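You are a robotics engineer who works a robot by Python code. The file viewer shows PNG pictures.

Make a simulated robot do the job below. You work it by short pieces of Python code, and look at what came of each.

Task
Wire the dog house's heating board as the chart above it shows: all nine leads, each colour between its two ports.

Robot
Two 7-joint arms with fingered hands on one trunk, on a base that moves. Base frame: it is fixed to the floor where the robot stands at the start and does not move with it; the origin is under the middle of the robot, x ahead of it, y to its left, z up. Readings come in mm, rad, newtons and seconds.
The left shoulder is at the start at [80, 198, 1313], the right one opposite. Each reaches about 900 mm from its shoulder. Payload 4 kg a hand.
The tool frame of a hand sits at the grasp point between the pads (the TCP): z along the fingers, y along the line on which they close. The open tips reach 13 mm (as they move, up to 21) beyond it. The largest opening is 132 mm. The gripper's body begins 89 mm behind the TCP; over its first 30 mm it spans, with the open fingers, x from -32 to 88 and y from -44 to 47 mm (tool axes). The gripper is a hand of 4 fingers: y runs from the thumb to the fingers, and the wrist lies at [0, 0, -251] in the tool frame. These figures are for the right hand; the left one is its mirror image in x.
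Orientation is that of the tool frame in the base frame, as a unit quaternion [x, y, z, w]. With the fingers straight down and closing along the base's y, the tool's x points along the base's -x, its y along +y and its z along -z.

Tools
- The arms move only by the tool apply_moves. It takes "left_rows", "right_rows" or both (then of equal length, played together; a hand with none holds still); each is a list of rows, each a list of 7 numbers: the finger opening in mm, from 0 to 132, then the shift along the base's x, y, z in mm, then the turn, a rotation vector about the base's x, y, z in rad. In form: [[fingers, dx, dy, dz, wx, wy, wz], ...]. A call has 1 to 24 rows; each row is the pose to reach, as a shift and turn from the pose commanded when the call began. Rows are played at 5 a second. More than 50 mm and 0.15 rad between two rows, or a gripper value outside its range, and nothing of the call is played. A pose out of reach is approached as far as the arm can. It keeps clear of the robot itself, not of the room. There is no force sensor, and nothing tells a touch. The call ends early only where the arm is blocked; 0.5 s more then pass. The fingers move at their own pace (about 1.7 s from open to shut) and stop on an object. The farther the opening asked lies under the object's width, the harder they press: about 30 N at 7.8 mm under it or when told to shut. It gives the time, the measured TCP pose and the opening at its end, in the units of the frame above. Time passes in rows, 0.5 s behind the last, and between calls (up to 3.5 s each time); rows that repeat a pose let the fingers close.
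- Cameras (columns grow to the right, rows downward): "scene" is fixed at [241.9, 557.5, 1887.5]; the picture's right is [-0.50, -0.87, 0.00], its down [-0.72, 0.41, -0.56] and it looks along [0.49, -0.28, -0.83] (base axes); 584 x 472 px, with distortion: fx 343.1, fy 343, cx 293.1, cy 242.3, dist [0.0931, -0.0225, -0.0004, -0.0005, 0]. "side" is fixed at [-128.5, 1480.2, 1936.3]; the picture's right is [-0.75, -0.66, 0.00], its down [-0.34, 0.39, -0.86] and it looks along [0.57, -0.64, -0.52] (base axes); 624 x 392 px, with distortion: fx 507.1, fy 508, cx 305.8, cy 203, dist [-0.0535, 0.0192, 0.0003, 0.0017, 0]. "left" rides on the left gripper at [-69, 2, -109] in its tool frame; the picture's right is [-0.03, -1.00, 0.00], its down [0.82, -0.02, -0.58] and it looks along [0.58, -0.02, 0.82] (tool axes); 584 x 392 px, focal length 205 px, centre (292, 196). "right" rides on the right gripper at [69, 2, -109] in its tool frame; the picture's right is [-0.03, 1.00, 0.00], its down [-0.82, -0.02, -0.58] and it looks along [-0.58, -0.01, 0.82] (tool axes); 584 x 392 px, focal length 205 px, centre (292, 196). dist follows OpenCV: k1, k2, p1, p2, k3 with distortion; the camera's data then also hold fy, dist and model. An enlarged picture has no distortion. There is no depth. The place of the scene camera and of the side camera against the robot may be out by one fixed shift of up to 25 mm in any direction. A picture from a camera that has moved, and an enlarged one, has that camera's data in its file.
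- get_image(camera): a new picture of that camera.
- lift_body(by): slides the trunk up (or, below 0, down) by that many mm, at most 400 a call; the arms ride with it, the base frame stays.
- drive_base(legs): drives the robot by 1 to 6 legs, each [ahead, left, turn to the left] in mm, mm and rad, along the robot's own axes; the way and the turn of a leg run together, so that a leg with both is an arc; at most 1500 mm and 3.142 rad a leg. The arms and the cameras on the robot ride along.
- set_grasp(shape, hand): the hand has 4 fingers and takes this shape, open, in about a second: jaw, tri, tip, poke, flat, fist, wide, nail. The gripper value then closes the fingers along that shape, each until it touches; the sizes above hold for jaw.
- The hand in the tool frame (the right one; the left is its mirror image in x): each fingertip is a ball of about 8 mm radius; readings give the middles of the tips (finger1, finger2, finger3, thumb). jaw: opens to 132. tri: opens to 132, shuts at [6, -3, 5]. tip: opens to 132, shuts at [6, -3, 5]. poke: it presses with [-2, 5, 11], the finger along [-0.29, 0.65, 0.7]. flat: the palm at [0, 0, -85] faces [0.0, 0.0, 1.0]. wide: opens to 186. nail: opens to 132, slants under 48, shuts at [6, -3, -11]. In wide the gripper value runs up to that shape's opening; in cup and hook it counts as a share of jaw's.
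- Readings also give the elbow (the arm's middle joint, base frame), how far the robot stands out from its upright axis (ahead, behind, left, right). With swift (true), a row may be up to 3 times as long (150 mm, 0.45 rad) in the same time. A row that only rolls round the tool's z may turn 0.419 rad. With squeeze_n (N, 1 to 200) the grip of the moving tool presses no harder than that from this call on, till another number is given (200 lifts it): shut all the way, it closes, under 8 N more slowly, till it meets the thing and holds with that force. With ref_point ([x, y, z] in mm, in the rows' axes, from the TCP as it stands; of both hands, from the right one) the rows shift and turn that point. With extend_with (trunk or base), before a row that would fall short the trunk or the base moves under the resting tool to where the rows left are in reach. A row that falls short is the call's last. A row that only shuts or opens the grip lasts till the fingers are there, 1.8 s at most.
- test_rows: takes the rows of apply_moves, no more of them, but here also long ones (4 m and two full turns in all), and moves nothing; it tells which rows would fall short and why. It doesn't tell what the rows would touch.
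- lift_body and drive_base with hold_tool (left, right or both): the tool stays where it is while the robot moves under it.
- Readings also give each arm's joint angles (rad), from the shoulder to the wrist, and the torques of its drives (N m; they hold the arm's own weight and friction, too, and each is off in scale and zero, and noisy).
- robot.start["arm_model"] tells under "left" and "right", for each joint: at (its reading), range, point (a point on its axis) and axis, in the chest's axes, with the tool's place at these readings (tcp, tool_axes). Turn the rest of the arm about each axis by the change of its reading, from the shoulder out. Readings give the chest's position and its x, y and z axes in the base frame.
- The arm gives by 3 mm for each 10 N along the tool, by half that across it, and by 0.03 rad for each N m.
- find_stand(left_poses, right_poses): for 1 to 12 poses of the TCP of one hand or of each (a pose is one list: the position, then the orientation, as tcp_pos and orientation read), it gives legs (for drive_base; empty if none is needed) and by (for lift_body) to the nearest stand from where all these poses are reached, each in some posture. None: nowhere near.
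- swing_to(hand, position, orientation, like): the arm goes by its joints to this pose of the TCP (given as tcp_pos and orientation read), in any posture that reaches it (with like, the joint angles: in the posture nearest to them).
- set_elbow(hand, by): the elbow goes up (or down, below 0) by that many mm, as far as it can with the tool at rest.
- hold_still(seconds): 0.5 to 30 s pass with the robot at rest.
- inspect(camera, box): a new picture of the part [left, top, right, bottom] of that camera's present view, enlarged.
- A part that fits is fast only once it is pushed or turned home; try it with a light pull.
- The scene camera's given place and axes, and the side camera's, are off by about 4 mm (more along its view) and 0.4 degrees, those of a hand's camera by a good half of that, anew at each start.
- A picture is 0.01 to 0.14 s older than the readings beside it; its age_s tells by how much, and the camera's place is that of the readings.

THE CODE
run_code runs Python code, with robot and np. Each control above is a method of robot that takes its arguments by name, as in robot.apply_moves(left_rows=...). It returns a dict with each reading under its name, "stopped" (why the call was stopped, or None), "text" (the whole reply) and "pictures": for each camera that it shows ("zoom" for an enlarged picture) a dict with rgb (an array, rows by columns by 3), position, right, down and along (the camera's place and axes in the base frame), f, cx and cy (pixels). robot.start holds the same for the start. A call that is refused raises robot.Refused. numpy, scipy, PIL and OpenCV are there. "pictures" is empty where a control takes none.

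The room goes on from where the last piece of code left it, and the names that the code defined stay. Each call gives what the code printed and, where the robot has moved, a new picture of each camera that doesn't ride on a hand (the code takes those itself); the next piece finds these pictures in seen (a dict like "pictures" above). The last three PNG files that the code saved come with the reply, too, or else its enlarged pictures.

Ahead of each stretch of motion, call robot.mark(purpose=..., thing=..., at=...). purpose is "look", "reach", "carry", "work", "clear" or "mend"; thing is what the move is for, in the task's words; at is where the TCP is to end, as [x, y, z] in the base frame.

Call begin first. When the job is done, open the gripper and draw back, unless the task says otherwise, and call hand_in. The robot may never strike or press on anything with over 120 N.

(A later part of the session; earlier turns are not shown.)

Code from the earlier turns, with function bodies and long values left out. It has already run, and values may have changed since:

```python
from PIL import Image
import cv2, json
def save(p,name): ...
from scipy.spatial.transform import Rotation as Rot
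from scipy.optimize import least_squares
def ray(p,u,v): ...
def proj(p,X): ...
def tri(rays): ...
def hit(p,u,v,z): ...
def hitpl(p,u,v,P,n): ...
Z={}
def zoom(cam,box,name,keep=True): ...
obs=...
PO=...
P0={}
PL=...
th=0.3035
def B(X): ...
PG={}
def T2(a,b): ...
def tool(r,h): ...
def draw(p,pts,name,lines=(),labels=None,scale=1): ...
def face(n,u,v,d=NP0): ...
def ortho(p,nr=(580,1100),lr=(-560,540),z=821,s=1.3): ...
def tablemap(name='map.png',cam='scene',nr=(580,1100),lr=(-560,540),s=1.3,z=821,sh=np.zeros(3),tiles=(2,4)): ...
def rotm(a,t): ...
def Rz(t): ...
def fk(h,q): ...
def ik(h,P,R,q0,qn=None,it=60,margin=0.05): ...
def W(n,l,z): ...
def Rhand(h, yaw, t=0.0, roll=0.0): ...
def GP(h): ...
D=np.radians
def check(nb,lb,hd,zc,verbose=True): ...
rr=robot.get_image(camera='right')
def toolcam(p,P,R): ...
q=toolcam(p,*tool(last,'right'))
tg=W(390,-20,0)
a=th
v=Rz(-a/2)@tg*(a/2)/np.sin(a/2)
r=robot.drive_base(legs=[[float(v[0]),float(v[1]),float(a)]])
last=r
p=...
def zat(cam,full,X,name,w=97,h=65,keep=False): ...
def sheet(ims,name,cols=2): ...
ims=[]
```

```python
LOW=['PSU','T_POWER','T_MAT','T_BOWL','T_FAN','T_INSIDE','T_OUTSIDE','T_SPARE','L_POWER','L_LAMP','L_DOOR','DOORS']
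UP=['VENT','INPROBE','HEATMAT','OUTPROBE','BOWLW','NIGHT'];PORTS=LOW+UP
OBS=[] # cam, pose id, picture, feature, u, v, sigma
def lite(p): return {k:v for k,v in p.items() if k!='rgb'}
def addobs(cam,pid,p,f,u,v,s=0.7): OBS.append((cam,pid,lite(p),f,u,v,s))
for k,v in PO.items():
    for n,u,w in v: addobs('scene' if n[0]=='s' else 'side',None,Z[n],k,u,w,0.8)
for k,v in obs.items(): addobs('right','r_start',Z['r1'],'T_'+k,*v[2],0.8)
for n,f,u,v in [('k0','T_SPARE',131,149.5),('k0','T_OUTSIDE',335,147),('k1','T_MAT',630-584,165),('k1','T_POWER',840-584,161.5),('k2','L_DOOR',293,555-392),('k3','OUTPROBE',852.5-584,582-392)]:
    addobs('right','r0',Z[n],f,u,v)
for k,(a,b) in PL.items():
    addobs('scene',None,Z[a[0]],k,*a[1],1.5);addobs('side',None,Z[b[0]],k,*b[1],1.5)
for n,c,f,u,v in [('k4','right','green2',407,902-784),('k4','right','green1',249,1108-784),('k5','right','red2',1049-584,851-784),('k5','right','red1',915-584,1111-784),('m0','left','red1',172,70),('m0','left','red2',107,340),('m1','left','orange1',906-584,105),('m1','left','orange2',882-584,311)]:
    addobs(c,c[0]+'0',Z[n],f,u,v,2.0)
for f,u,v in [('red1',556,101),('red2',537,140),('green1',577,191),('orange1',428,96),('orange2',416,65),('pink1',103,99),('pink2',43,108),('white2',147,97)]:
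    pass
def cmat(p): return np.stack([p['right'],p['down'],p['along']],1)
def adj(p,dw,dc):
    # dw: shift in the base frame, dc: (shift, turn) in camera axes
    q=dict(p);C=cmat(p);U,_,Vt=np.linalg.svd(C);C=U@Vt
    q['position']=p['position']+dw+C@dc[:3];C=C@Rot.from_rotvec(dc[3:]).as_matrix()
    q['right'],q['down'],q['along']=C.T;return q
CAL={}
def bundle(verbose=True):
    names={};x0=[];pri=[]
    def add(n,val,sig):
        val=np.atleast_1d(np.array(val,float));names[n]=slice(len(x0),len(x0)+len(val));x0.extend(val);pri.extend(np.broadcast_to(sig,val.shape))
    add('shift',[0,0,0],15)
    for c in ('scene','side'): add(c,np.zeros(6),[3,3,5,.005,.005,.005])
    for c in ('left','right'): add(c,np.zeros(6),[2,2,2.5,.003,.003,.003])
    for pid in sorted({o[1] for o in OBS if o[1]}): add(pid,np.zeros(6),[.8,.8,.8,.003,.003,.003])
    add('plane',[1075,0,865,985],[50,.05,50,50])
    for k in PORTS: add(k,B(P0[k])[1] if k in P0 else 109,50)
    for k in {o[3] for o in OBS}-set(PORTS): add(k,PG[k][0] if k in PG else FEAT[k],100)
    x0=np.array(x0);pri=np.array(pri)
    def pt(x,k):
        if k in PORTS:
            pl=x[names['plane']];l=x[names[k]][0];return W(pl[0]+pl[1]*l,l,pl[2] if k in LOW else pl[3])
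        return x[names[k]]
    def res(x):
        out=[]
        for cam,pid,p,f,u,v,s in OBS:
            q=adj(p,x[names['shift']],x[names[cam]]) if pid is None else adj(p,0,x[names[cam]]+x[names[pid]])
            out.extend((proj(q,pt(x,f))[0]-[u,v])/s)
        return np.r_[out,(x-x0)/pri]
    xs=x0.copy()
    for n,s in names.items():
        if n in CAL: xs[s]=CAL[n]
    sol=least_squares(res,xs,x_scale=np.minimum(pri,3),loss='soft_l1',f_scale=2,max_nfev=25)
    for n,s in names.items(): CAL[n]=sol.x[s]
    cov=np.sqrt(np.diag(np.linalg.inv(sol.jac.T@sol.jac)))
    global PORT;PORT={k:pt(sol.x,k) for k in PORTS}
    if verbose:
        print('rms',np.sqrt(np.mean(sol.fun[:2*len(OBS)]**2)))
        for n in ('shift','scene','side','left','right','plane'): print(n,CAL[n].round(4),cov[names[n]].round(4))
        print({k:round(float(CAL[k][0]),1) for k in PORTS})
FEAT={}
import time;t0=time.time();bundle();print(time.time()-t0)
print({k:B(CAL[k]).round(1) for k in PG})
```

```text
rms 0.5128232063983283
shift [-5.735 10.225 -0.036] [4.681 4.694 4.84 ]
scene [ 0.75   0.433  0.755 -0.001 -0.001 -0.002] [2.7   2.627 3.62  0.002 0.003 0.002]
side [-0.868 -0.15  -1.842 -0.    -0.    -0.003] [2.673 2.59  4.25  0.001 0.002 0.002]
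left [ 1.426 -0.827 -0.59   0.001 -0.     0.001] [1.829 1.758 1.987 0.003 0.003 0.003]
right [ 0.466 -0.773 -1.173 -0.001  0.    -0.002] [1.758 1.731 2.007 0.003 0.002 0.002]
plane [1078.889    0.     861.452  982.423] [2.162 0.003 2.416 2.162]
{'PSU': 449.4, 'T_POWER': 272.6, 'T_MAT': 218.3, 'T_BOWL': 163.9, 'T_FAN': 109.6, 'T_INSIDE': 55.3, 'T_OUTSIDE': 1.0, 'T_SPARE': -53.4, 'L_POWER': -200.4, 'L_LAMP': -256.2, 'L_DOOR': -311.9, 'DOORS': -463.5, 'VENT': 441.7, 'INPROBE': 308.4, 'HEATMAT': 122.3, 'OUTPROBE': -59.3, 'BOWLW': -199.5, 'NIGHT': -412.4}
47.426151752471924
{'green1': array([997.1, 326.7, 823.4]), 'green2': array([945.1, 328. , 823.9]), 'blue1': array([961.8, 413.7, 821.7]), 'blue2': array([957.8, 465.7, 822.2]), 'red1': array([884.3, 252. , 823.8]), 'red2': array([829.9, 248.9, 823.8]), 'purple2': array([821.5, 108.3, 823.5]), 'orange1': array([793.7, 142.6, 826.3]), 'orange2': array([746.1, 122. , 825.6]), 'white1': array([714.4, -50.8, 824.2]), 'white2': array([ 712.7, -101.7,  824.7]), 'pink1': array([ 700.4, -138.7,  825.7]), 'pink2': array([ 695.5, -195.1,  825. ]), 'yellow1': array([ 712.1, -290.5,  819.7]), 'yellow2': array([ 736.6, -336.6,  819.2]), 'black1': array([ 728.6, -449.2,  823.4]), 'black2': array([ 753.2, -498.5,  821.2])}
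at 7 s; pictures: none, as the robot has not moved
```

```python
from scipy.ndimage import map_coordinates,gaussian_filter
from scipy.spatial import ConvexHull
from matplotlib.path import Path as MPath
def axis(yaw,pitch): return Rz(th+yaw)@np.array([np.cos(pitch),0,np.sin(pitch)])
def circ(c,d,r,n=40):
    e1=np.cross(d,[0.01,0.02,1]);e1/=np.linalg.norm(e1);e2=np.cross(d,e1);a=np.linspace(0,2*np.pi,n,endpoint=False)
    return c+r*(np.outer(np.cos(a),e1)+np.outer(np.sin(a),e2))
def hull(uv): return uv[ConvexHull(uv).vertices]
def sdist(poly,pts):
    # signed distance to a convex counter-clockwise polygon
    a=poly;b=np.roll(poly,-1,0);e=b-a;L=np.linalg.norm(e,axis=1)+1e-9;e=e/L[:,None];nrm=np.stack([e[:,1],-e[:,0]],1)
    return (((pts[:,None]-a[None])*nrm[None]).sum(2)).max(1)
def samples(poly,step=3):
    a=poly;b=np.roll(poly,-1,0);e=b-a;L=np.linalg.norm(e,axis=1);s=np.r_[0,np.cumsum(L)];t=np.arange(0,s[-1],step);i=np.searchsorted(s,t,side='right')-1
    e=e/(L[:,None]+1e-9);return a[i]+e[i]*(t-s[i])[:,None],np.stack([e[i,1],-e[i,0]],1)
DIM=dict(r=7.0,L=28.,dc=(2.75,9.5),jack=(1.75,14.))
KIND={k:('jack' if k in('green','pink','yellow') else 'dc') for k in 'green pink yellow red blue orange purple white black'.split()}
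def parts(p,F,d,kind,r=None,L=None):
    # F: middle of the body's front face, d: direction of the pin
    r=r or DIM['r'];L=L or DIM['L'];pr,pl=DIM[kind]
    body=hull(proj(p,np.vstack([circ(F,d,r),circ(F-L*d,d,r)])))
    pin=hull(proj(p,np.vstack([circ(F,d,pr,20),circ(F+(pl-1)*d,d,pr,20),circ(F+pl*d,d,pr-.7,20)])))
    rel=hull(proj(p,np.vstack([circ(F-L*d,d,4.8,20),circ(F-(L+14)*d,d,3.8,20)])))
    return body,pin,rel
def lab(p):
    if 'lab' not in p: p['lab']=gaussian_filter(cv2.cvtColor(p['rgb'],cv2.COLOR_RGB2LAB).astype(float),(.7,.7,0))
    return p['lab']
def edges(p,pts,nrm,rng,wl=0.4):
    I=lab(p);s=np.arange(-rng,rng+.01,.5);xy=pts[:,None]+s[None,:,None]*nrm[:,None]
    v=np.stack([map_coordinates(I[...,c],[xy[...,1],xy[...,0]],order=1,mode='nearest') for c in range(3)],-1)*[wl,1,1]
    g=np.linalg.norm(v[:,2:]-v[:,:-2],axis=2);s=s[1:-1];i=(g*np.exp(-(s/rng)**2*.5)).argmax(1);j=np.clip(i,1,len(s)-2);k=np.arange(len(i))
    a,b,c=g[k,j-1],g[k,j],g[k,j+1];off=np.clip(.5*(a-c)/np.minimum(a-2*b+c,-1e-6),-1,1)*.5
    H,Wd=I.shape[:2];ok=(i==j)&(b>1.5)&(pts[:,0]>3)&(pts[:,1]>3)&(pts[:,0]<Wd-4)&(pts[:,1]<H-4)
    return pts+(s[j]+off)[:,None]*nrm,ok,b
def fitplug(ps,F,yaw,pitch,col,sig=(20,20,20,.3,.05),dims=False,occ=None,rngs=(14,8,4,2.5),name=None,zfix=None):
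    kind=KIND[col];x=np.r_[F,yaw,pitch,DIM['r'],DIM['L']];x0=x.copy();sg=np.r_[sig,(1,3) if dims else (1e-4,1e-4)]
    if zfix is not None: x0[2]=zfix
    wl=1. if col in('black','white') else .3
    for rng in rngs:
        E=[]
        for p in ps:
            body,pin,rel=parts(p,x[:3],axis(*x[3:5]),kind,*x[5:]);s,nm=samples(body)
            ok=(sdist(pin,s)>3)&(sdist(rel,s)>2)
            for o in (occ(p) if occ else []): ok&=sdist(o,s)>2
            e,k,g=edges(p,s,nm,rng,wl);E.append(e[ok&k])
        def res(y):
            return np.concatenate([sdist(parts(p,y[:3],axis(*y[3:5]),kind,*y[5:])[0],e)/1.5 for p,e in zip(ps,E)]+[(y-x0)/sg])
        sol=least_squares(res,x,x_scale=np.minimum(sg,[1,1,1,.03,.03,1,1]),loss='cauchy',f_scale=max(.6,rng/8),max_nfev=30);x=sol.x
    if name:
        ims=[]
        for p,e in zip(ps,E):
            im=cv2.resize(p['rgb'],None,fx=2,fy=2,interpolation=cv2.INTER_CUBIC)
            for poly in parts(p,x[:3],axis(*x[3:5]),kind,*x[5:])[:2]: cv2.polylines(im,[np.round((poly*2+.5)*16).astype(np.int32)],True,(0,255,255),1,cv2.LINE_AA,4)
            for u,v in e: cv2.circle(im,(int(round(u*2+.5)),int(round(v*2+.5))),1,(255,0,255),-1)
            ims.append(im)
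        sheet(ims,name,1)
    ne=sum(map(len,E));return x,ne,np.median(np.abs(sol.fun[:ne]))*1.5
def calp(cam,p,pid=None):
    if cam in('scene','side'): return adj(p,CAL['shift'],CAL[cam])
    return adj(p,0,CAL[cam]+(CAL[pid] if pid in CAL else 0))
for k,yaw,ps in [('red1',86,[calp('left',Z['m0'],'l0'),calp('right',Z['k5'],'r0')]),('red2',95,[calp('left',Z['m0'],'l0'),calp('right',Z['k5'],'r0')])]:
    F=CAL[k]-9*axis(D(yaw),0)
    x,ne,e=fitplug(ps,F,D(yaw),0,'red',dims=True,name=k+'.png');print(k,B(x[:3]),np.degrees(x[3:5]),x[5:],ne,e)
for k,yaw in [('green1',84),('green2',86)]:
    F=CAL[k]-14*axis(D(yaw),0)
    x,ne,e=fitplug([calp('right',Z['k4'],'r0')],F,D(yaw),0,'green',sig=(20,20,.1,.3,.02),dims=True,name='green.png');print(k,B(x[:3]),np.degrees(x[3:5]),x[5:],ne,e)
```

```text
red1 [884.483 243.205 823.067] [88.111 -0.966] [ 6.487 27.168] 198 0.4214973978186868
red2 [831.12  238.971 824.1  ] [94.812 -7.004] [ 6.397 29.745] 215 0.29547256250342535
green1 [997.556 311.488 823.416] [79.669  0.001] [ 7.188 30.593] 67 0.622318949691949
green2 [944.745 313.692 823.86 ] [88.219 -0.06 ] [ 6.428 27.083] 122 0.19798110242923694
at 7 s; pictures: red1.png, red2.png, green.png
```

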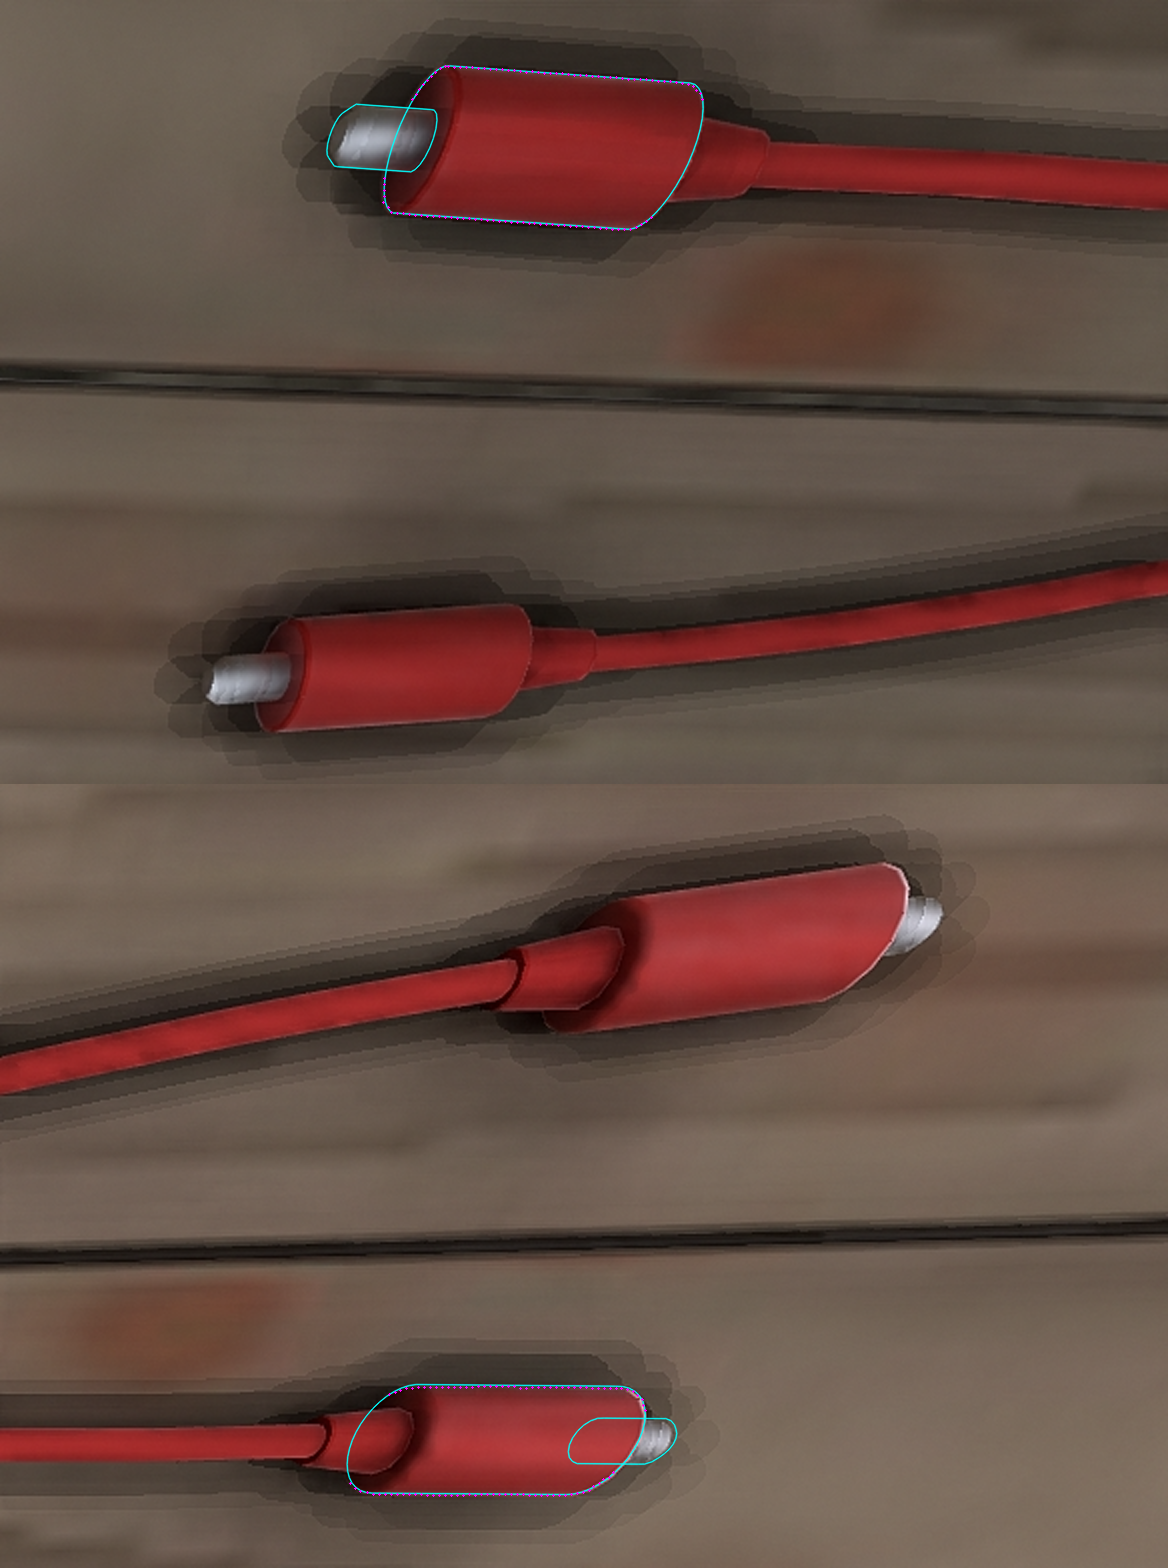

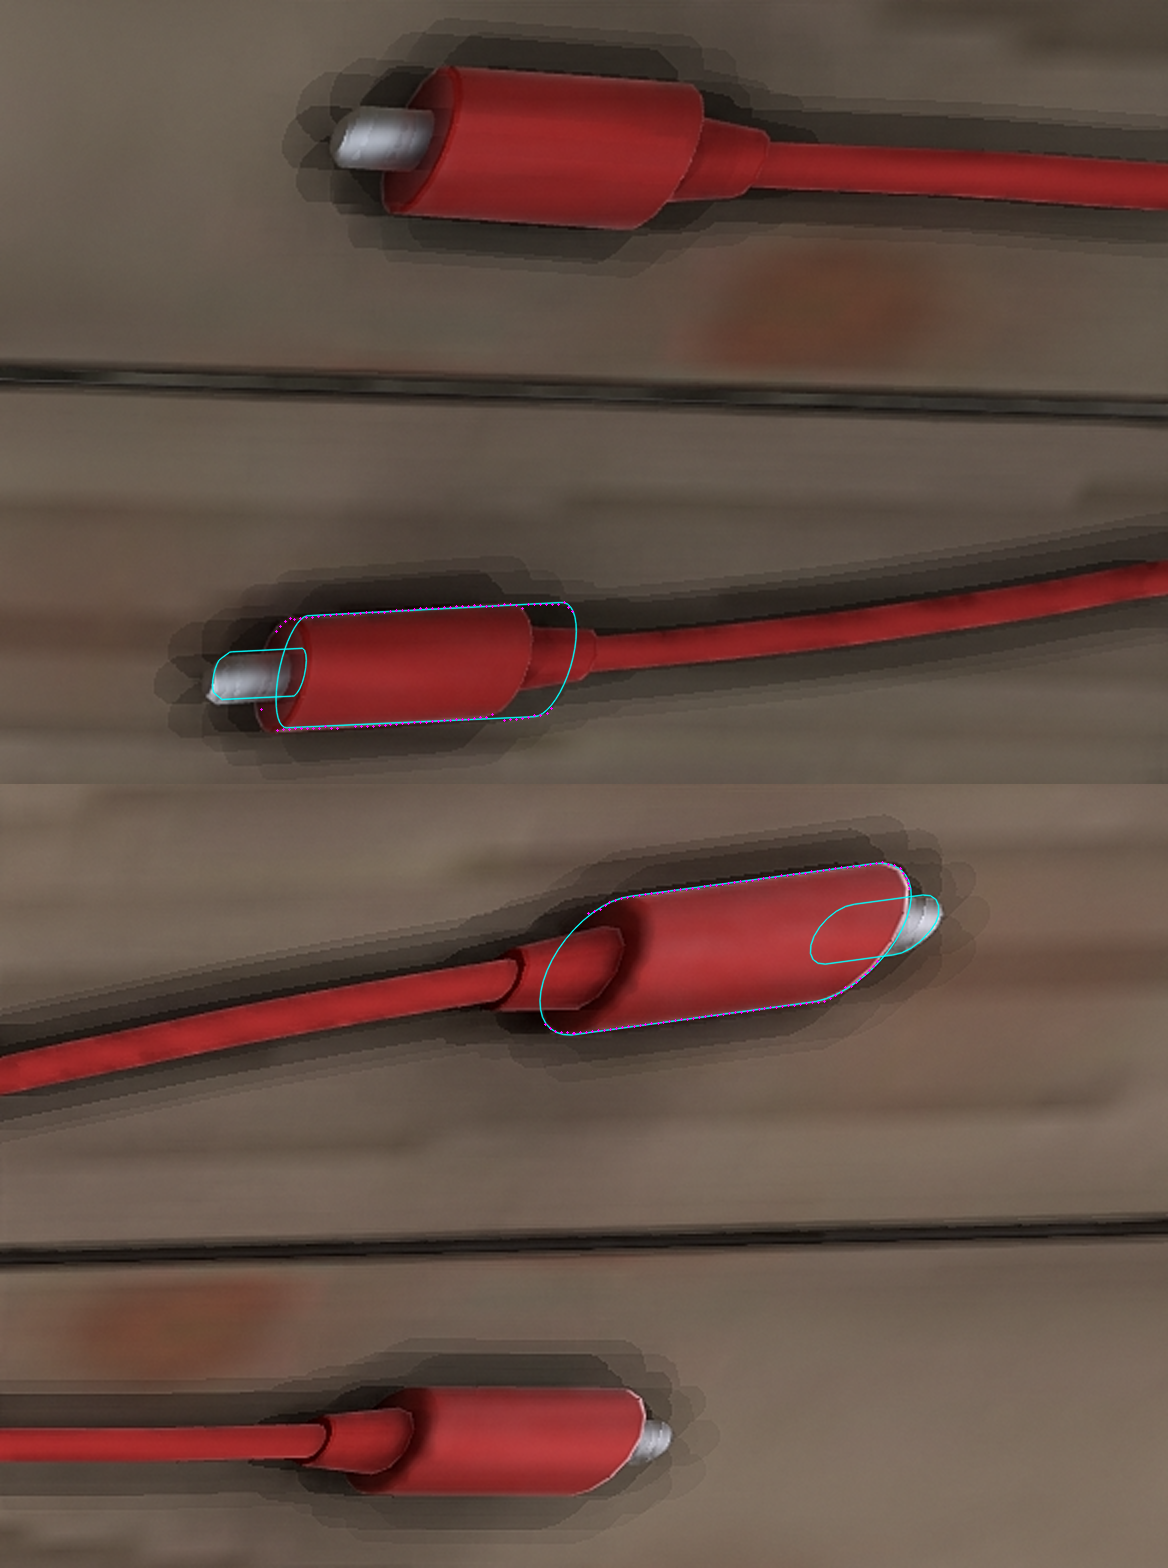

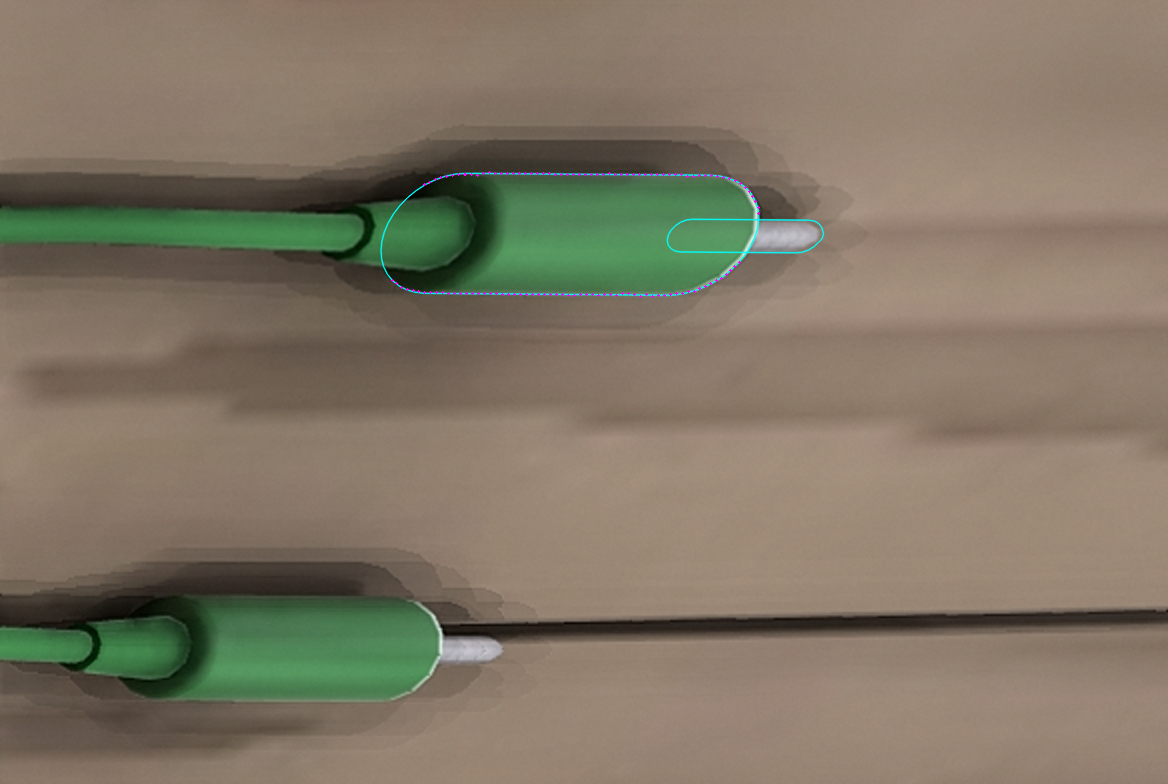

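```python
DIM.update(r=6.5,L=27.2)
def pose(h,s):
    R=Rhand(h,D(s[3]),D(s[4]),D(s[5]));return W(*s[:3])-R@GP(h),R
def state(h,P,R,guess):
    f=lambda a:Rot.from_matrix(Rhand(h,*D(a))@R.T).as_rotvec()
    a=least_squares(f,np.array(guess[3:],float)).x
    return np.r_[B(P+R@GP(h)),a]
def meas(h,r=None): return state(h,*tool(r or last,h),S[h])
S={'left':np.array([0,0,0,180.,0,0]),'right':np.array([0,0,0,0.,0,0])}
for h in S: S[h]=meas(h);S[h][3:]=np.round(S[h][3:]);print(h,S[h])
G={'left':132,'right':30}
def dense(h,wps,blend):
    pts=[S[h]]+[np.array(w,float) for w in wps];out=[pts[0]]
    def dist(a,b): return max(np.linalg.norm((a-b)[:3]),np.linalg.norm((a-b)[3:])*5.6,1e-6)
    for i in range(1,len(pts)):
        b=pts[i]
        if i<len(pts)-1:
            a,c=pts[i-1],pts[i+1];bl=blend[i-1] if np.ndim(blend) else blend
            p0=b+(a-b)*min(.5 if i>1 else .8,bl/dist(a,b));p2=b+(c-b)*min(.5 if i<len(pts)-2 else .8,bl/dist(c,b))
            st=out[-1];out+=[st+(p0-st)*t for t in np.linspace(0,1,30)[1:]]
            out+=[(1-t)**2*p0+2*t*(1-t)*b+t*t*p2 for t in np.linspace(0,1,30)[1:]]
        else:
            st=out[-1];out+=[st+(b-st)*t for t in np.linspace(0,1,30)[1:]]
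    return np.array(out)
def timing(h,path,v,w,ease=(2,3),n=None):
    PR=[pose(h,s) for s in path]
    c=np.r_[0,np.cumsum([max(np.linalg.norm(b[0]-a[0])/v,Rot.from_matrix(b[1]@a[1].T).magnitude()/w,1e-9) for a,b in zip(PR,PR[1:])])]
    def prof(N):
        k=np.arange(N)+.5;return np.minimum(1,np.minimum((k+.3)/max(ease[0],.01),(N-k+.3)/max(ease[1],.01)))
    N=1
    while prof(N).sum()<c[-1]: N+=1
    if n: N=max(N,n)
    u=np.cumsum(prof(N));u=u/u[-1]*c[-1]
    return np.stack([np.interp(u,c,path[:,j]) for j in range(6)],1)
def plan(h,wps,v=44,w=0.14,blend=60,ease=(2,3),n=None): return timing(h,dense(h,wps,blend),v,w,ease,n)
def torows(h,seq,grips):
    P0_,R0=pose(h,S[h]);rows=[]
    for s,g in zip(seq,grips):
        P,R=pose(h,s);rows.append([float(g)]+[float(x) for x in np.r_[P-P0_,Rot.from_matrix(R@R0.T).as_rotvec()]])
    return rows
LOG=[]
def play(seqs,grips=None,test=False,**kw):
    global last
    grips=grips or {};N=max(len(s) for s in seqs.values());gs={}
    for h in seqs:
        seqs[h]=np.vstack([seqs[h]]+[seqs[h][-1:]]*(N-len(seqs[h])));g=grips.get(h,G[h])
        gs[h]=list(g)+[g[-1]]*(N-len(g)) if np.ndim(g) else [g]*N
    if test:
        idx=np.unique(np.linspace(0,N-1,min(N,24)).round().astype(int))
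        r=robot.test_rows(**{h+'_rows':torows(h,seqs[h][idx],[gs[h][i] for i in idx]) for h in seqs});print(N,'rows;',r['text']);return r
    nch=-(-N//24);cuts=np.linspace(0,N,nch+1).round().astype(int)
    for a,b in zip(cuts,cuts[1:]):
        r=robot.apply_moves(**{h+'_rows':torows(h,seqs[h][a:b],gs[h][a:b]) for h in seqs},**kw);last=r
        for h in seqs: S[h]=seqs[h][b-1].copy();G[h]=gs[h][b-1]
        if r['stopped']: print('STOPPED',r['stopped'],r['text']);break
    for h in seqs:
        m=meas(h);LOG.append((h,S[h].copy(),m,r))
        print('t',r['t'],h,N,'rows; cmd',S[h].round(1),'meas-cmd',(m-S[h]).round(1),'grip',r[h+'_grip_width'],'q',r[h+'_joint angles'],'elbow',B(r[h+'_elbow']).round(0))
    return r
def mark(purpose,thing,h,s): robot.mark(purpose=purpose,thing=thing,at=[round(float(x),1) for x in pose(h,s)[0]])
def u2(yaw): return np.array([np.cos(D(yaw)),np.sin(D(yaw)),0])
GR=21.
def gripat(F,yaw,t=3.,dz=0,back=0,z=None):
    g=np.array(F,float)-(GR+back)*u2(yaw);g[2]=(ZT+8+36*np.sin(D(t)) if z is None else z)+dz;return np.r_[g,yaw,t,0]
ZT=816.8
hv=gripat([944.7,313.7,0],88.2,dz=40)
hr=gripat([724,-283,0],-146,dz=110)
sl=plan('left',[hv]);sr=plan('right',[hr]);print(len(sl),len(sr),hv,hr)
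play({'left':sl,'right':sr},{'left':28},test=True)
```

```text
left [776.508 378.761 983.305 180.      0.      0.   ]
right [932.298 -24.708 983.254  -0.     -0.     -0.   ]
14 21 [944.04  292.71  866.684  88.2     3.      0.   ] [ 741.41  -271.257  936.684 -146.       3.       0.   ]
21 rows; right hand would fall short: row 21 (row 21: the arm would meet the robot's body; short by 3.0 mm and 0.035 rad; the last pose is in reach with the trunk moved by 50.0 mm; with extend_with the robot looks for a place from which the rows are in reach)
left fingertips at the last pose, as now bent (base frame): [[894.0, 546.0, 864.0], [885.0, 581.0, 866.0], [742.0, 541.0, 866.0], [752.0, 506.0, 864.0]]
right fingertips at the last pose, as now bent (base frame): [[830.0, -23.0, 934.0], [808.0, -51.0, 936.0], [772.0, -22.0, 936.0], [794.0, 6.0, 934.0]]
at 7 s; pictures: scene, side
```

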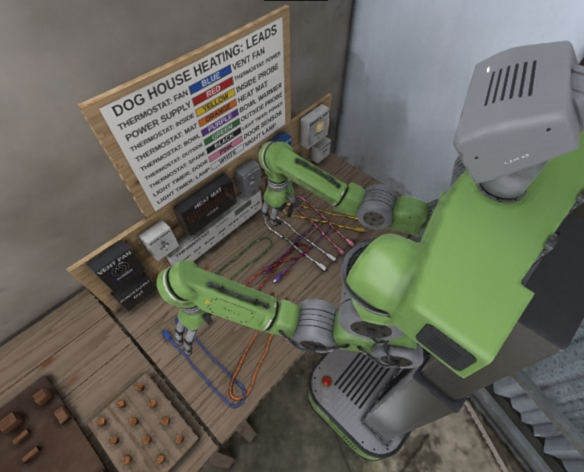

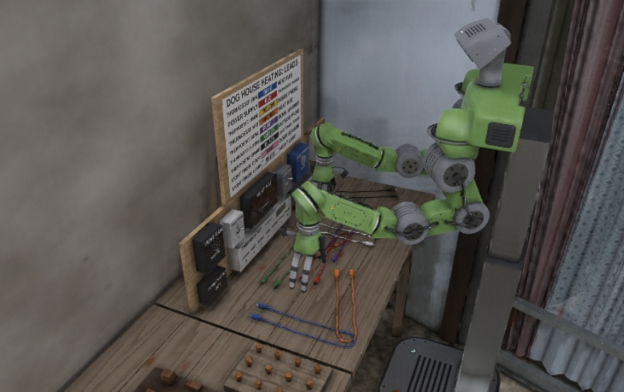

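```python
hr=np.array([775,-290,905,-146,3,0.])
sr=plan('right',[hr])
play({'left':sl,'right':sr},{'left':28},test=True)
def tst(h,wps):
    seq=np.array(wps,float);r=robot.test_rows(**{h+'_rows':torows(h,seq,[G[h]]*len(seq))});print(r['text'].split('\n')[0])
tst('right',[hr,[741,-271,866,-146,3,0],[741,-271,827,-146,3,0],[700,-175,850,-178,3,0],[700,-175,827,-178,3,0],[730,-200,827,-188,3,0],[745,-50,860,-178,3,0],[745,-50,827,-178,3,0]])
```

```text
21 rows; every row is in reach
left fingertips at the last pose, as now bent (base frame): [[894.0, 546.0, 864.0], [885.0, 581.0, 866.0], [742.0, 541.0, 866.0], [752.0, 506.0, 864.0]]
right fingertips at the last pose, as now bent (base frame): [[868.0, -31.0, 902.0], [845.0, -59.0, 904.0], [809.0, -30.0, 904.0], [832.0, -2.0, 903.0]]
right hand would fall short: row 2, 6, 7 (row 2: the arm would meet the robot's body; short by 37.0 mm and 0.0 rad; another posture of the arm reaches the last pose; with extend_with the robot looks for a place from which the rows are in reach)
at 7 s; pictures: scene, side
```

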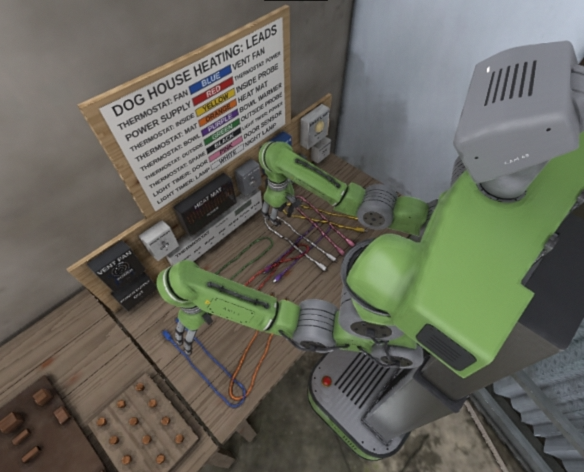

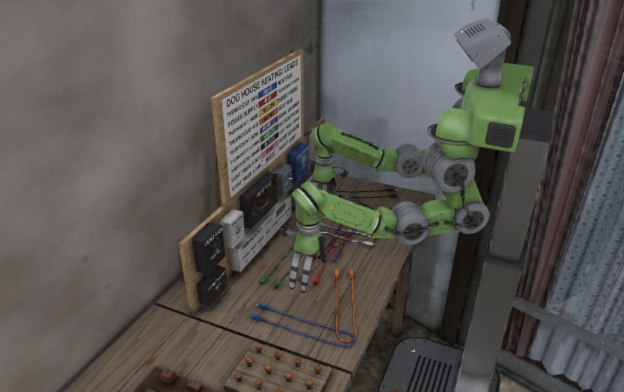

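```python
mark('reach','green lead, first plug','left',hv)
r=play({'left':sl,'right':sr},{'left':28})
FULL={}
def full(h,name=None):
    p=robot.get_image(camera=h)['pictures'][h];FULL[h]=p
    if name: save(p,name)
    return p
p=full('left','left.png');full('right','right.png');print(r['left_fingertips'])
z=zoom('left',[222,130,362,250],'L1')
```

```text
STOPPED stopped in row 21 (right hand): the arm was blocked (arm near the robot's body); the commanded pose is now the measured one t: 11.5
left_tcp_pos: [818.9, 544.2, 869.1]
left_orientation: [0.605, 0.796, 0.016, -0.022]
left_grip_width: 27.3
left_shape: jaw
left_fingertips: [[-18.1, 21.7, 4.7], [18.6, 21.2, 5.4], [17.2, -20.4, 4.8], [-17.3, -21.3, 5.4]]
left_joint angles: [0.173, 0.086, 0.97, 0.787, 0.798, -2.316, 0.634]
left_joint torques: [-0.04, 16.44, 10.13, 6.06, -0.15, -0.31, 0.09]
left_elbow: [552.0, 390.9, 1074.4]
right_tcp_pos: [839.8, -14.4, 912.1]
right_orientation: [0.87, 0.492, -0.021, 0.009]
right_grip_width: 29.2
right_shape: tip
right_fingertips: [[18.0, 22.9, 5.4], [-18.1, 22.7, 4.6], [-17.4, -23.0, 4.9], [18.0, -22.5, 5.0]]
right_joint angles: [0.12, -0.742, 1.656, 1.004, 0.988, -2.546, 1.73]
right_joint torques: [0.34, 7.23, 11.57, 6.3, 0.1, -0.11, 0.22]
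right_elbow: [554.0, -60.7, 1093.8]
left joints allow a turn about the tool's z of: [3.84, -2.443]
right joints allow a turn about the tool's z of: [1.222, -4.887]
trunk travel left (down, up): [-700.0, 140.0]
robot x, y, heading: [372.0, 96.0, 0.301]
stands out: [618.0, 275.0, 341.0, 308.0]
chest position: [377.7, 97.8, 1291.7]
chest axes: [[0.9548, 0.2972, -0.0021], [-0.2972, 0.9548, -0.0004], [0.0019, 0.001, 1.0]]
stopped in row 21 (right hand): the arm was blocked (arm near the robot's body); the commanded pose is now the measured one
t 11.5 left 21 rows; cmd [944.  292.7 866.7  88.2   3.    0. ] meas-cmd [ 0.7  0.1 -1.6 -0.1  0.1  0.1] grip 27.3 q [0.173, 0.086, 0.97, 0.787, 0.798, -2.316, 0.634] elbow [ 644.  208. 1074.]
t 11.5 right 21 rows; cmd [ 775. -290.  905. -146.    3.    0.] meas-cmd [ 8.5 13.2  2.9  7.6 -0.4 -0.3] grip 29.2 q [0.12, -0.742, 1.656, 1.004, 0.988, -2.546, 1.73] elbow [ 511. -223. 1094.]
[[-18.1, 21.7, 4.7], [18.6, 21.2, 5.4], [17.2, -20.4, 4.8], [-17.3, -21.3, 5.4]]
at 12 s; pictures: scene, side, left.png, right.png, L1.png
```

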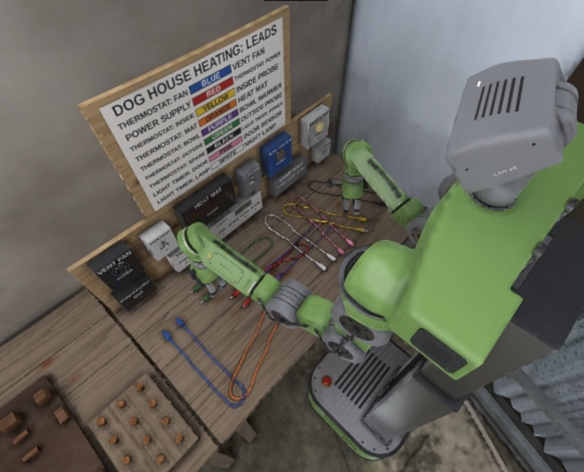

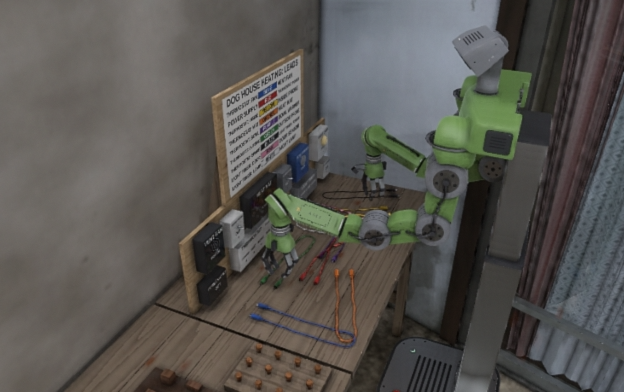

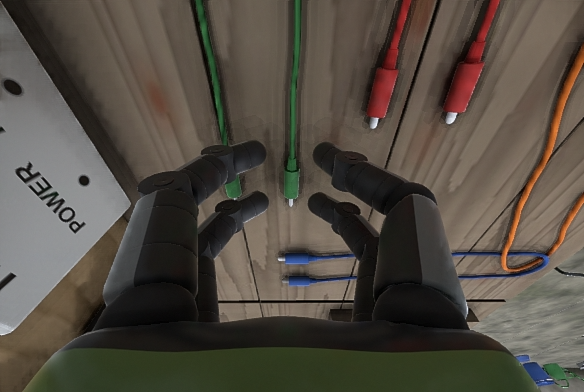

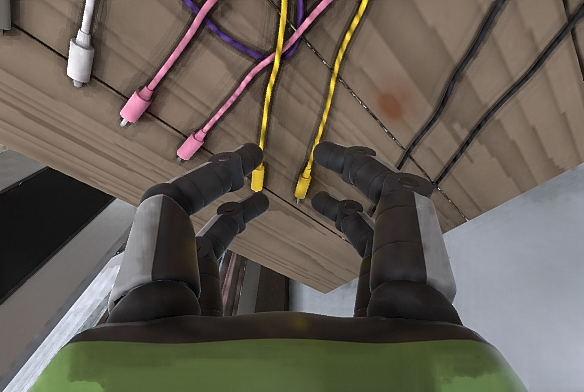

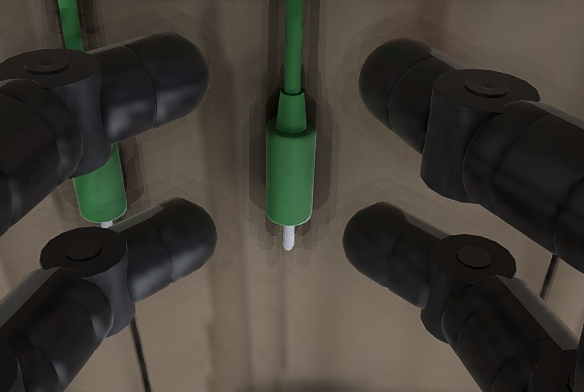

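```python
S['right']=meas('right')
def fitballs(h,ps,r,name=None,rad=None):
    # one shift (camera axes) and one radius for the four tips, from their inner outlines
    P,R=tool(r,h);tips=np.array([P+R@np.array(f) for f in r[h+'_fingertips']]);out=[]
    for i,(c,p) in enumerate(zip(tips,ps)):
        sgn=-np.sign(r[h+'_fingertips'][i][1]);inn=R[:,1]*sgn
        x=np.r_[c,8.]
        def outl(y):
            dd=y[:3]-p['position'];dist=np.linalg.norm(dd);dd/=dist
            return hull(proj(p,circ(y[:3]-dd*y[3]**2/dist,dd,y[3]*np.sqrt(1-(y[3]/dist)**2),60)))
        for rng in (30,14,6,3):
            s,nm=samples(outl(x));di=proj(p,x[:3]+inn)[0]-proj(p,x[:3])[0];di/=np.linalg.norm(di)
            ok=nm@di>0.35;e,k,g=edges(p,s[ok],nm[ok],rng,1.);e=e[k]
            dd=(c-p['position'])/np.linalg.norm(c-p['position'])
            sol=least_squares(lambda y:np.r_[sdist(outl(y),e),(y[:3]-c)@dd*30,(y[3]-8)*(30 if rng>10 else .3)],x,loss='cauchy',f_scale=max(1,rng/5));x=sol.x
        out.append((x,outl(x),e));print(i,(R.T@(x[:3]-P)).round(2),'r',x[3].round(2),r[h+'_fingertips'][i],len(e))
    if name:
        ims=[]
        for p,(x,poly,e) in zip(ps,out):
            im=np.clip(p['rgb']*1.6,0,255).astype(np.uint8);cv2.polylines(im,[np.round(poly*16).astype(np.int32)],True,(0,255,255),1,cv2.LINE_AA,4);ims.append(im)
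        sheet(ims,name)
    return out
P,R=tool(last,'left')
bz=[calp('left',zat('left',FULL['left'],P+R@np.array(f),'bz%d'%i)) for i,f in enumerate(last['left_fingertips'])]
o=fitballs('left',bz,last,'a.png')
zp=calp('left',zat('left',FULL['left'],W(944.7,303,823.5),'zp'))
x,ne,e=fitplug([zp],W(944.7,313.7,823.5),D(88.2),0,'green',sig=(20,20,20,.3,.02),name='b.png',rngs=(25,12,5,2.5));print(B(x[:3]),np.degrees(x[3:5]),ne,e)
```

```text
0 [-19.72  22.58   5.28] r 7.68 [-18.1, 21.7, 4.7] 63
1 [17.46 22.96  5.97] r 7.92 [18.6, 21.2, 5.4] 55
2 [ 16.92 -19.82   5.12] r 7.81 [17.2, -20.4, 4.8] 54
3 [-18.96 -20.6    6.31] r 7.95 [-17.3, -21.3, 5.4] 64
[944.552 314.889 825.621] [88.13  -0.172] 144 0.06473934433991413
at 12 s; pictures: a.png, b.png
```

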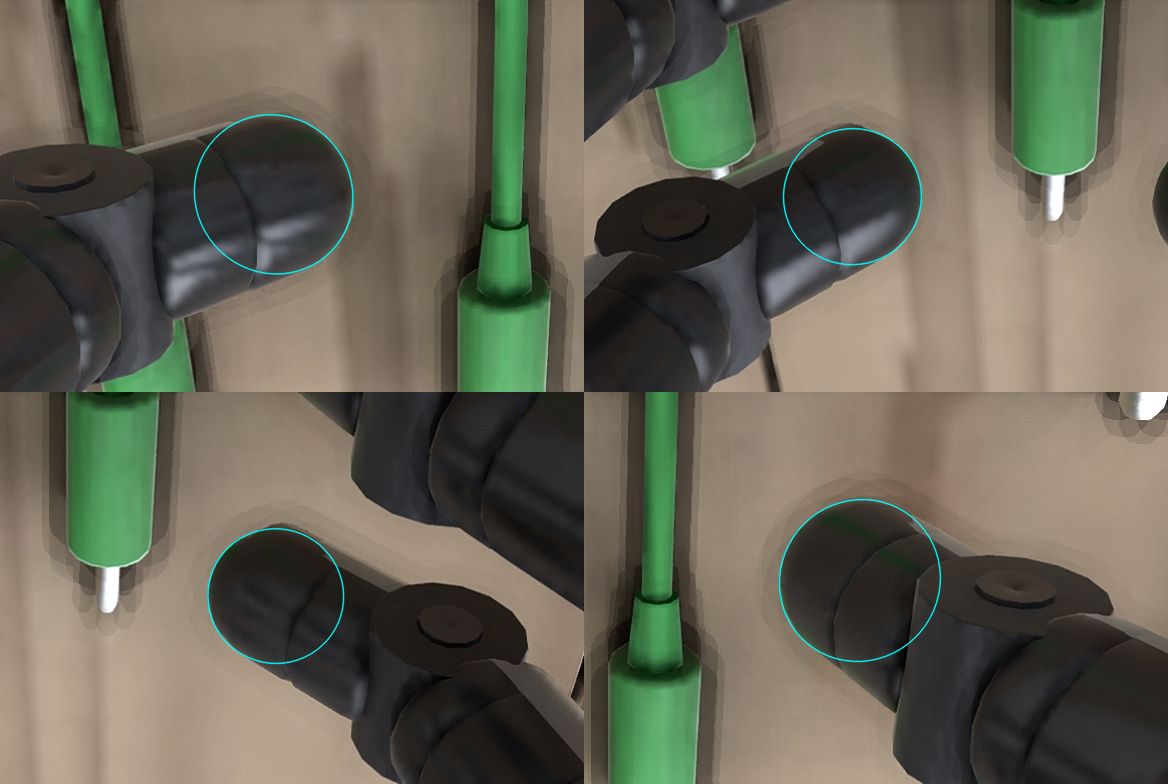

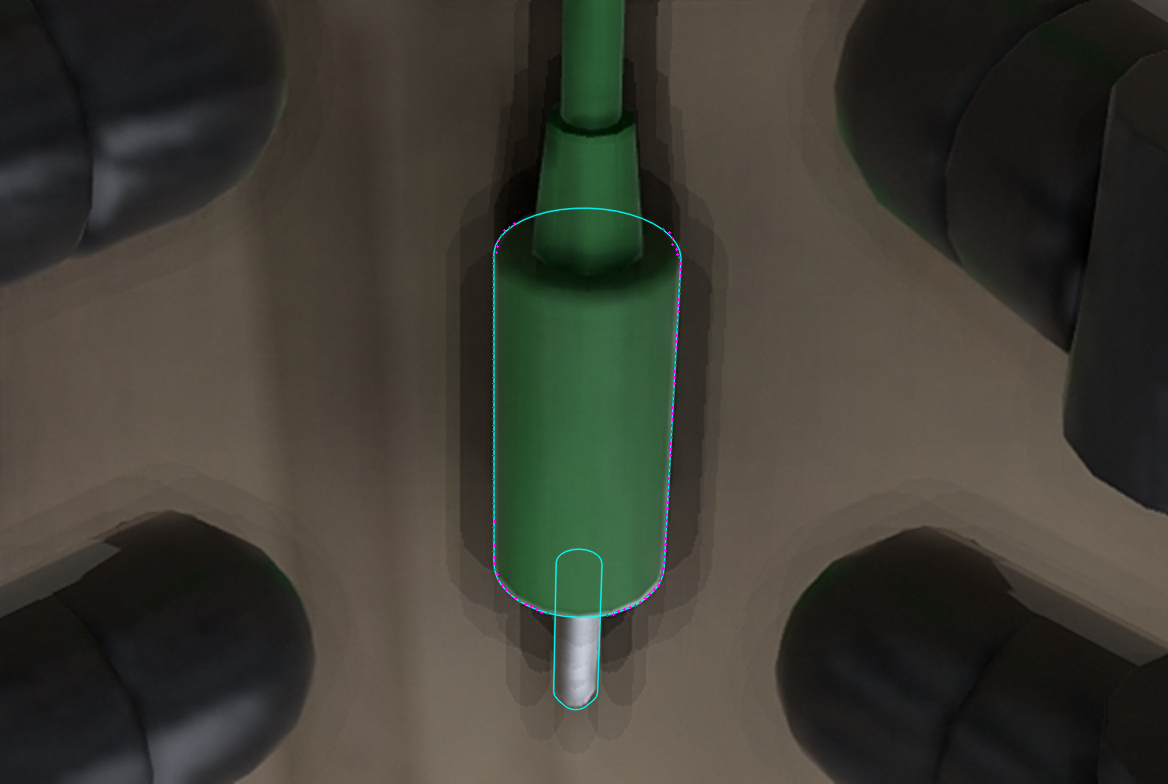

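```python
MT={}
def setmount(h,p,P,R,off):
    MT[h]=[R.T@(p['position']-P)-off,R.T@cmat(p)]
P,R=tool(last,'left')
off=np.mean([R.T@(x[:3]-P)-np.array(f) for (x,_,_),f in zip(o,last['left_fingertips'])],0)
setmount('left',zp,P,R,off);print(off,MT['left'])
def cp(h,p,s=None):
    # the picture, placed by the commanded pose
    P,R=pose(h,S[h] if s is None else s);q=dict(p);q['position']=P+R@MT[h][0];q['right'],q['down'],q['along']=(R@MT[h][1]).T;return q
x,ne,e=fitplug([cp('left',Z['zp'])],W(944.7,313.7,825.5),D(88.2),0,'green',sig=(20,20,20,.3,.02),rngs=(25,12,5,2.5));F=B(x[:3]);print(F,np.degrees(x[3:5]),ne,e)
g=gripat(F,np.degrees(x[3]),z=F[2]+1.5+1.9-1.8);print(g,g-S['left'])
mark('reach','green lead, first plug','left',g)
r=play({'left':plan('left',[g],v=16,ease=(1,2))})
full('left');P,R=pose('left',S['left'])
zp=cp('left',zat('left',cp('left',FULL['left']),W(*F)-10*axis(x[3],0),'zp'))
x2,ne,e=fitplug([zp],x[:3],x[3],0,'green',sig=(20,20,20,.3,.02),name='b.png',rngs=(25,12,5,2.5));print(B(x2[:3]),np.degrees(x2[3:5]),ne,e,r['left_fingertips'],r['left_joint torques'])
zoom('side',[255,250,315,300],'a')
```

```text
[-1.173  0.982  0.594] [array([ -68.695,    0.115, -109.303]), array([[-0.024,  0.816,  0.578],
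       [-1.   , -0.019, -0.015],
       [-0.002, -0.578,  0.816]])]
[942.96  315.812 827.909] [88.191 -0.071] 145 0.06664311366091091
[942.297 294.822 829.509  88.191   3.      0.   ] [ -1.743   2.112 -37.175  -0.009   0.      0.   ]
t 12.7 left 4 rows; cmd [942.3 294.8 829.5  88.2   3.    0. ] meas-cmd [ 0.8 -1.2  2.4 -0.1  0.1 -0.1] grip 27.9 q [0.178, 0.094, 0.878, 0.801, 0.721, -2.197, 0.555] elbow [ 639.  211. 1060.]
[942.749 316.022 824.391] [88.278 -0.496] 162 0.18879846313898724 [[-18.1, 21.7, 4.7], [18.6, 21.2, 5.4], [17.2, -20.4, 4.8], [-17.3, -21.3, 5.4]] [-0.23, 14.77, 7.97, 4.54, 0.05, 0.09, -0.03]
at 13 s; pictures: scene, side, b.png, a.png
```

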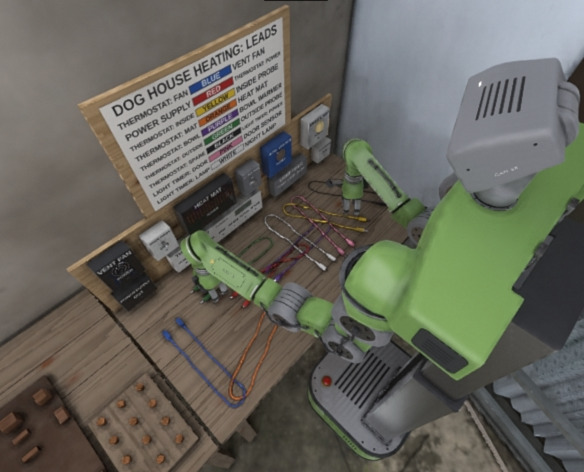

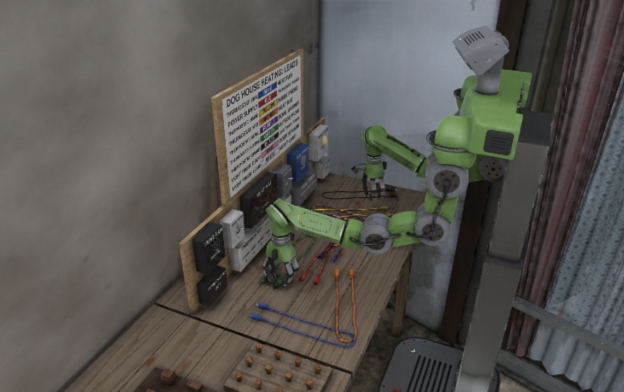

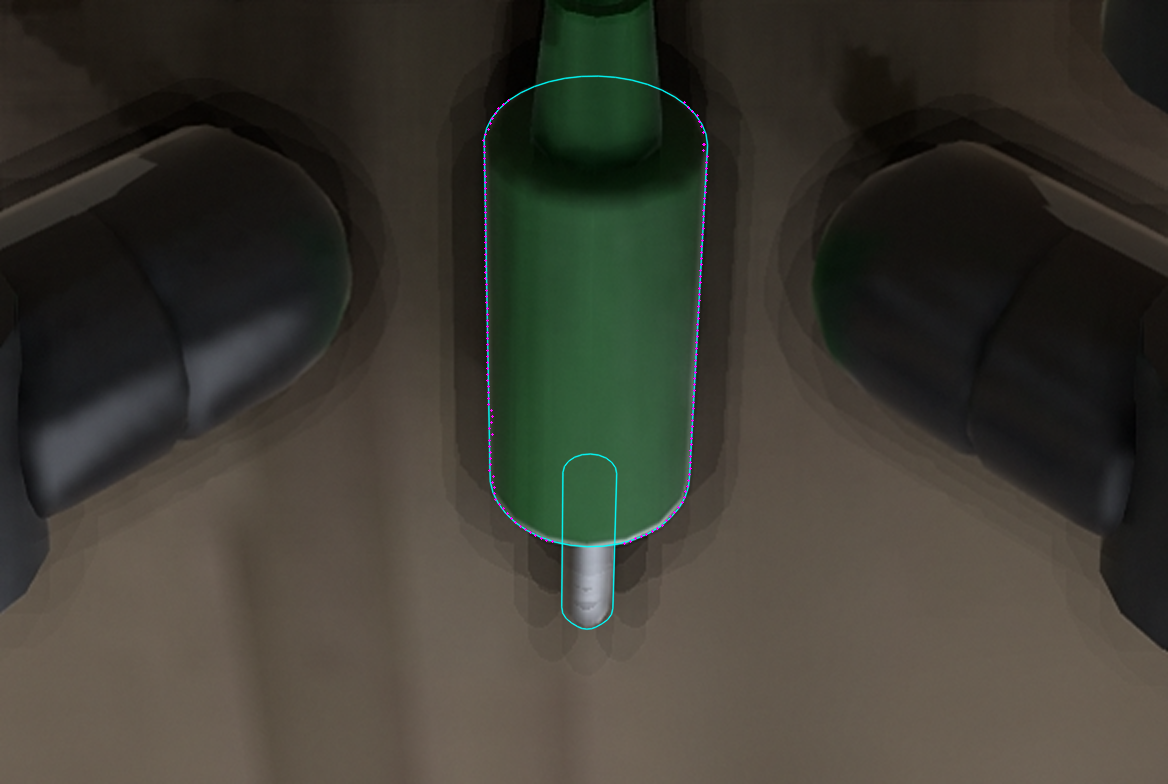

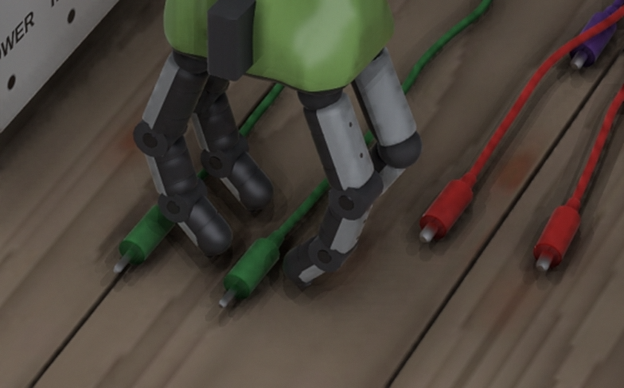

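```python
print(B(Z['zp']['position']))
g=S['left']+[0.4,0.2,-2,0,0,0]
r=play({'left':np.array([g])})
full('left')
zp=cp('left',zat('left',cp('left',FULL['left']),W(*F)-10*axis(x[3],0),'zp'));print(B(Z['zp']['position']))
x3,ne,e=fitplug([zp],x2[:3],x[3],0,'green',sig=(20,20,20,.3,.02),rngs=(25,12,5,2.5));print(B(x3[:3]),np.degrees(x3[3:5]),ne,e,r['left_fingertips'],r['left_joint torques'])
```

```text
[941.826 200.697 939.1  ]
t 13.3 left 1 rows; cmd [942.7 295.  827.5  88.2   3.    0. ] meas-cmd [ 0.4 -1.6  3.  -0.1 -0.1  0. ] grip 28.3 q [0.18, 0.101, 0.873, 0.796, 0.721, -2.194, 0.552] elbow [ 641.  210. 1059.]
[942.452 201.024 939.1  ]
[942.503 316.247 822.643] [88.316 -0.373] 164 0.19164931566806717 [[-18.1, 21.7, 4.7], [18.6, 21.2, 5.4], [17.2, -20.4, 4.8], [-17.3, -21.3, 5.4]] [-0.44, 13.73, 7.35, 3.86, 0.21, 0.37, 0.03]
at 13 s; pictures: scene, side, 089_zoom.png
```

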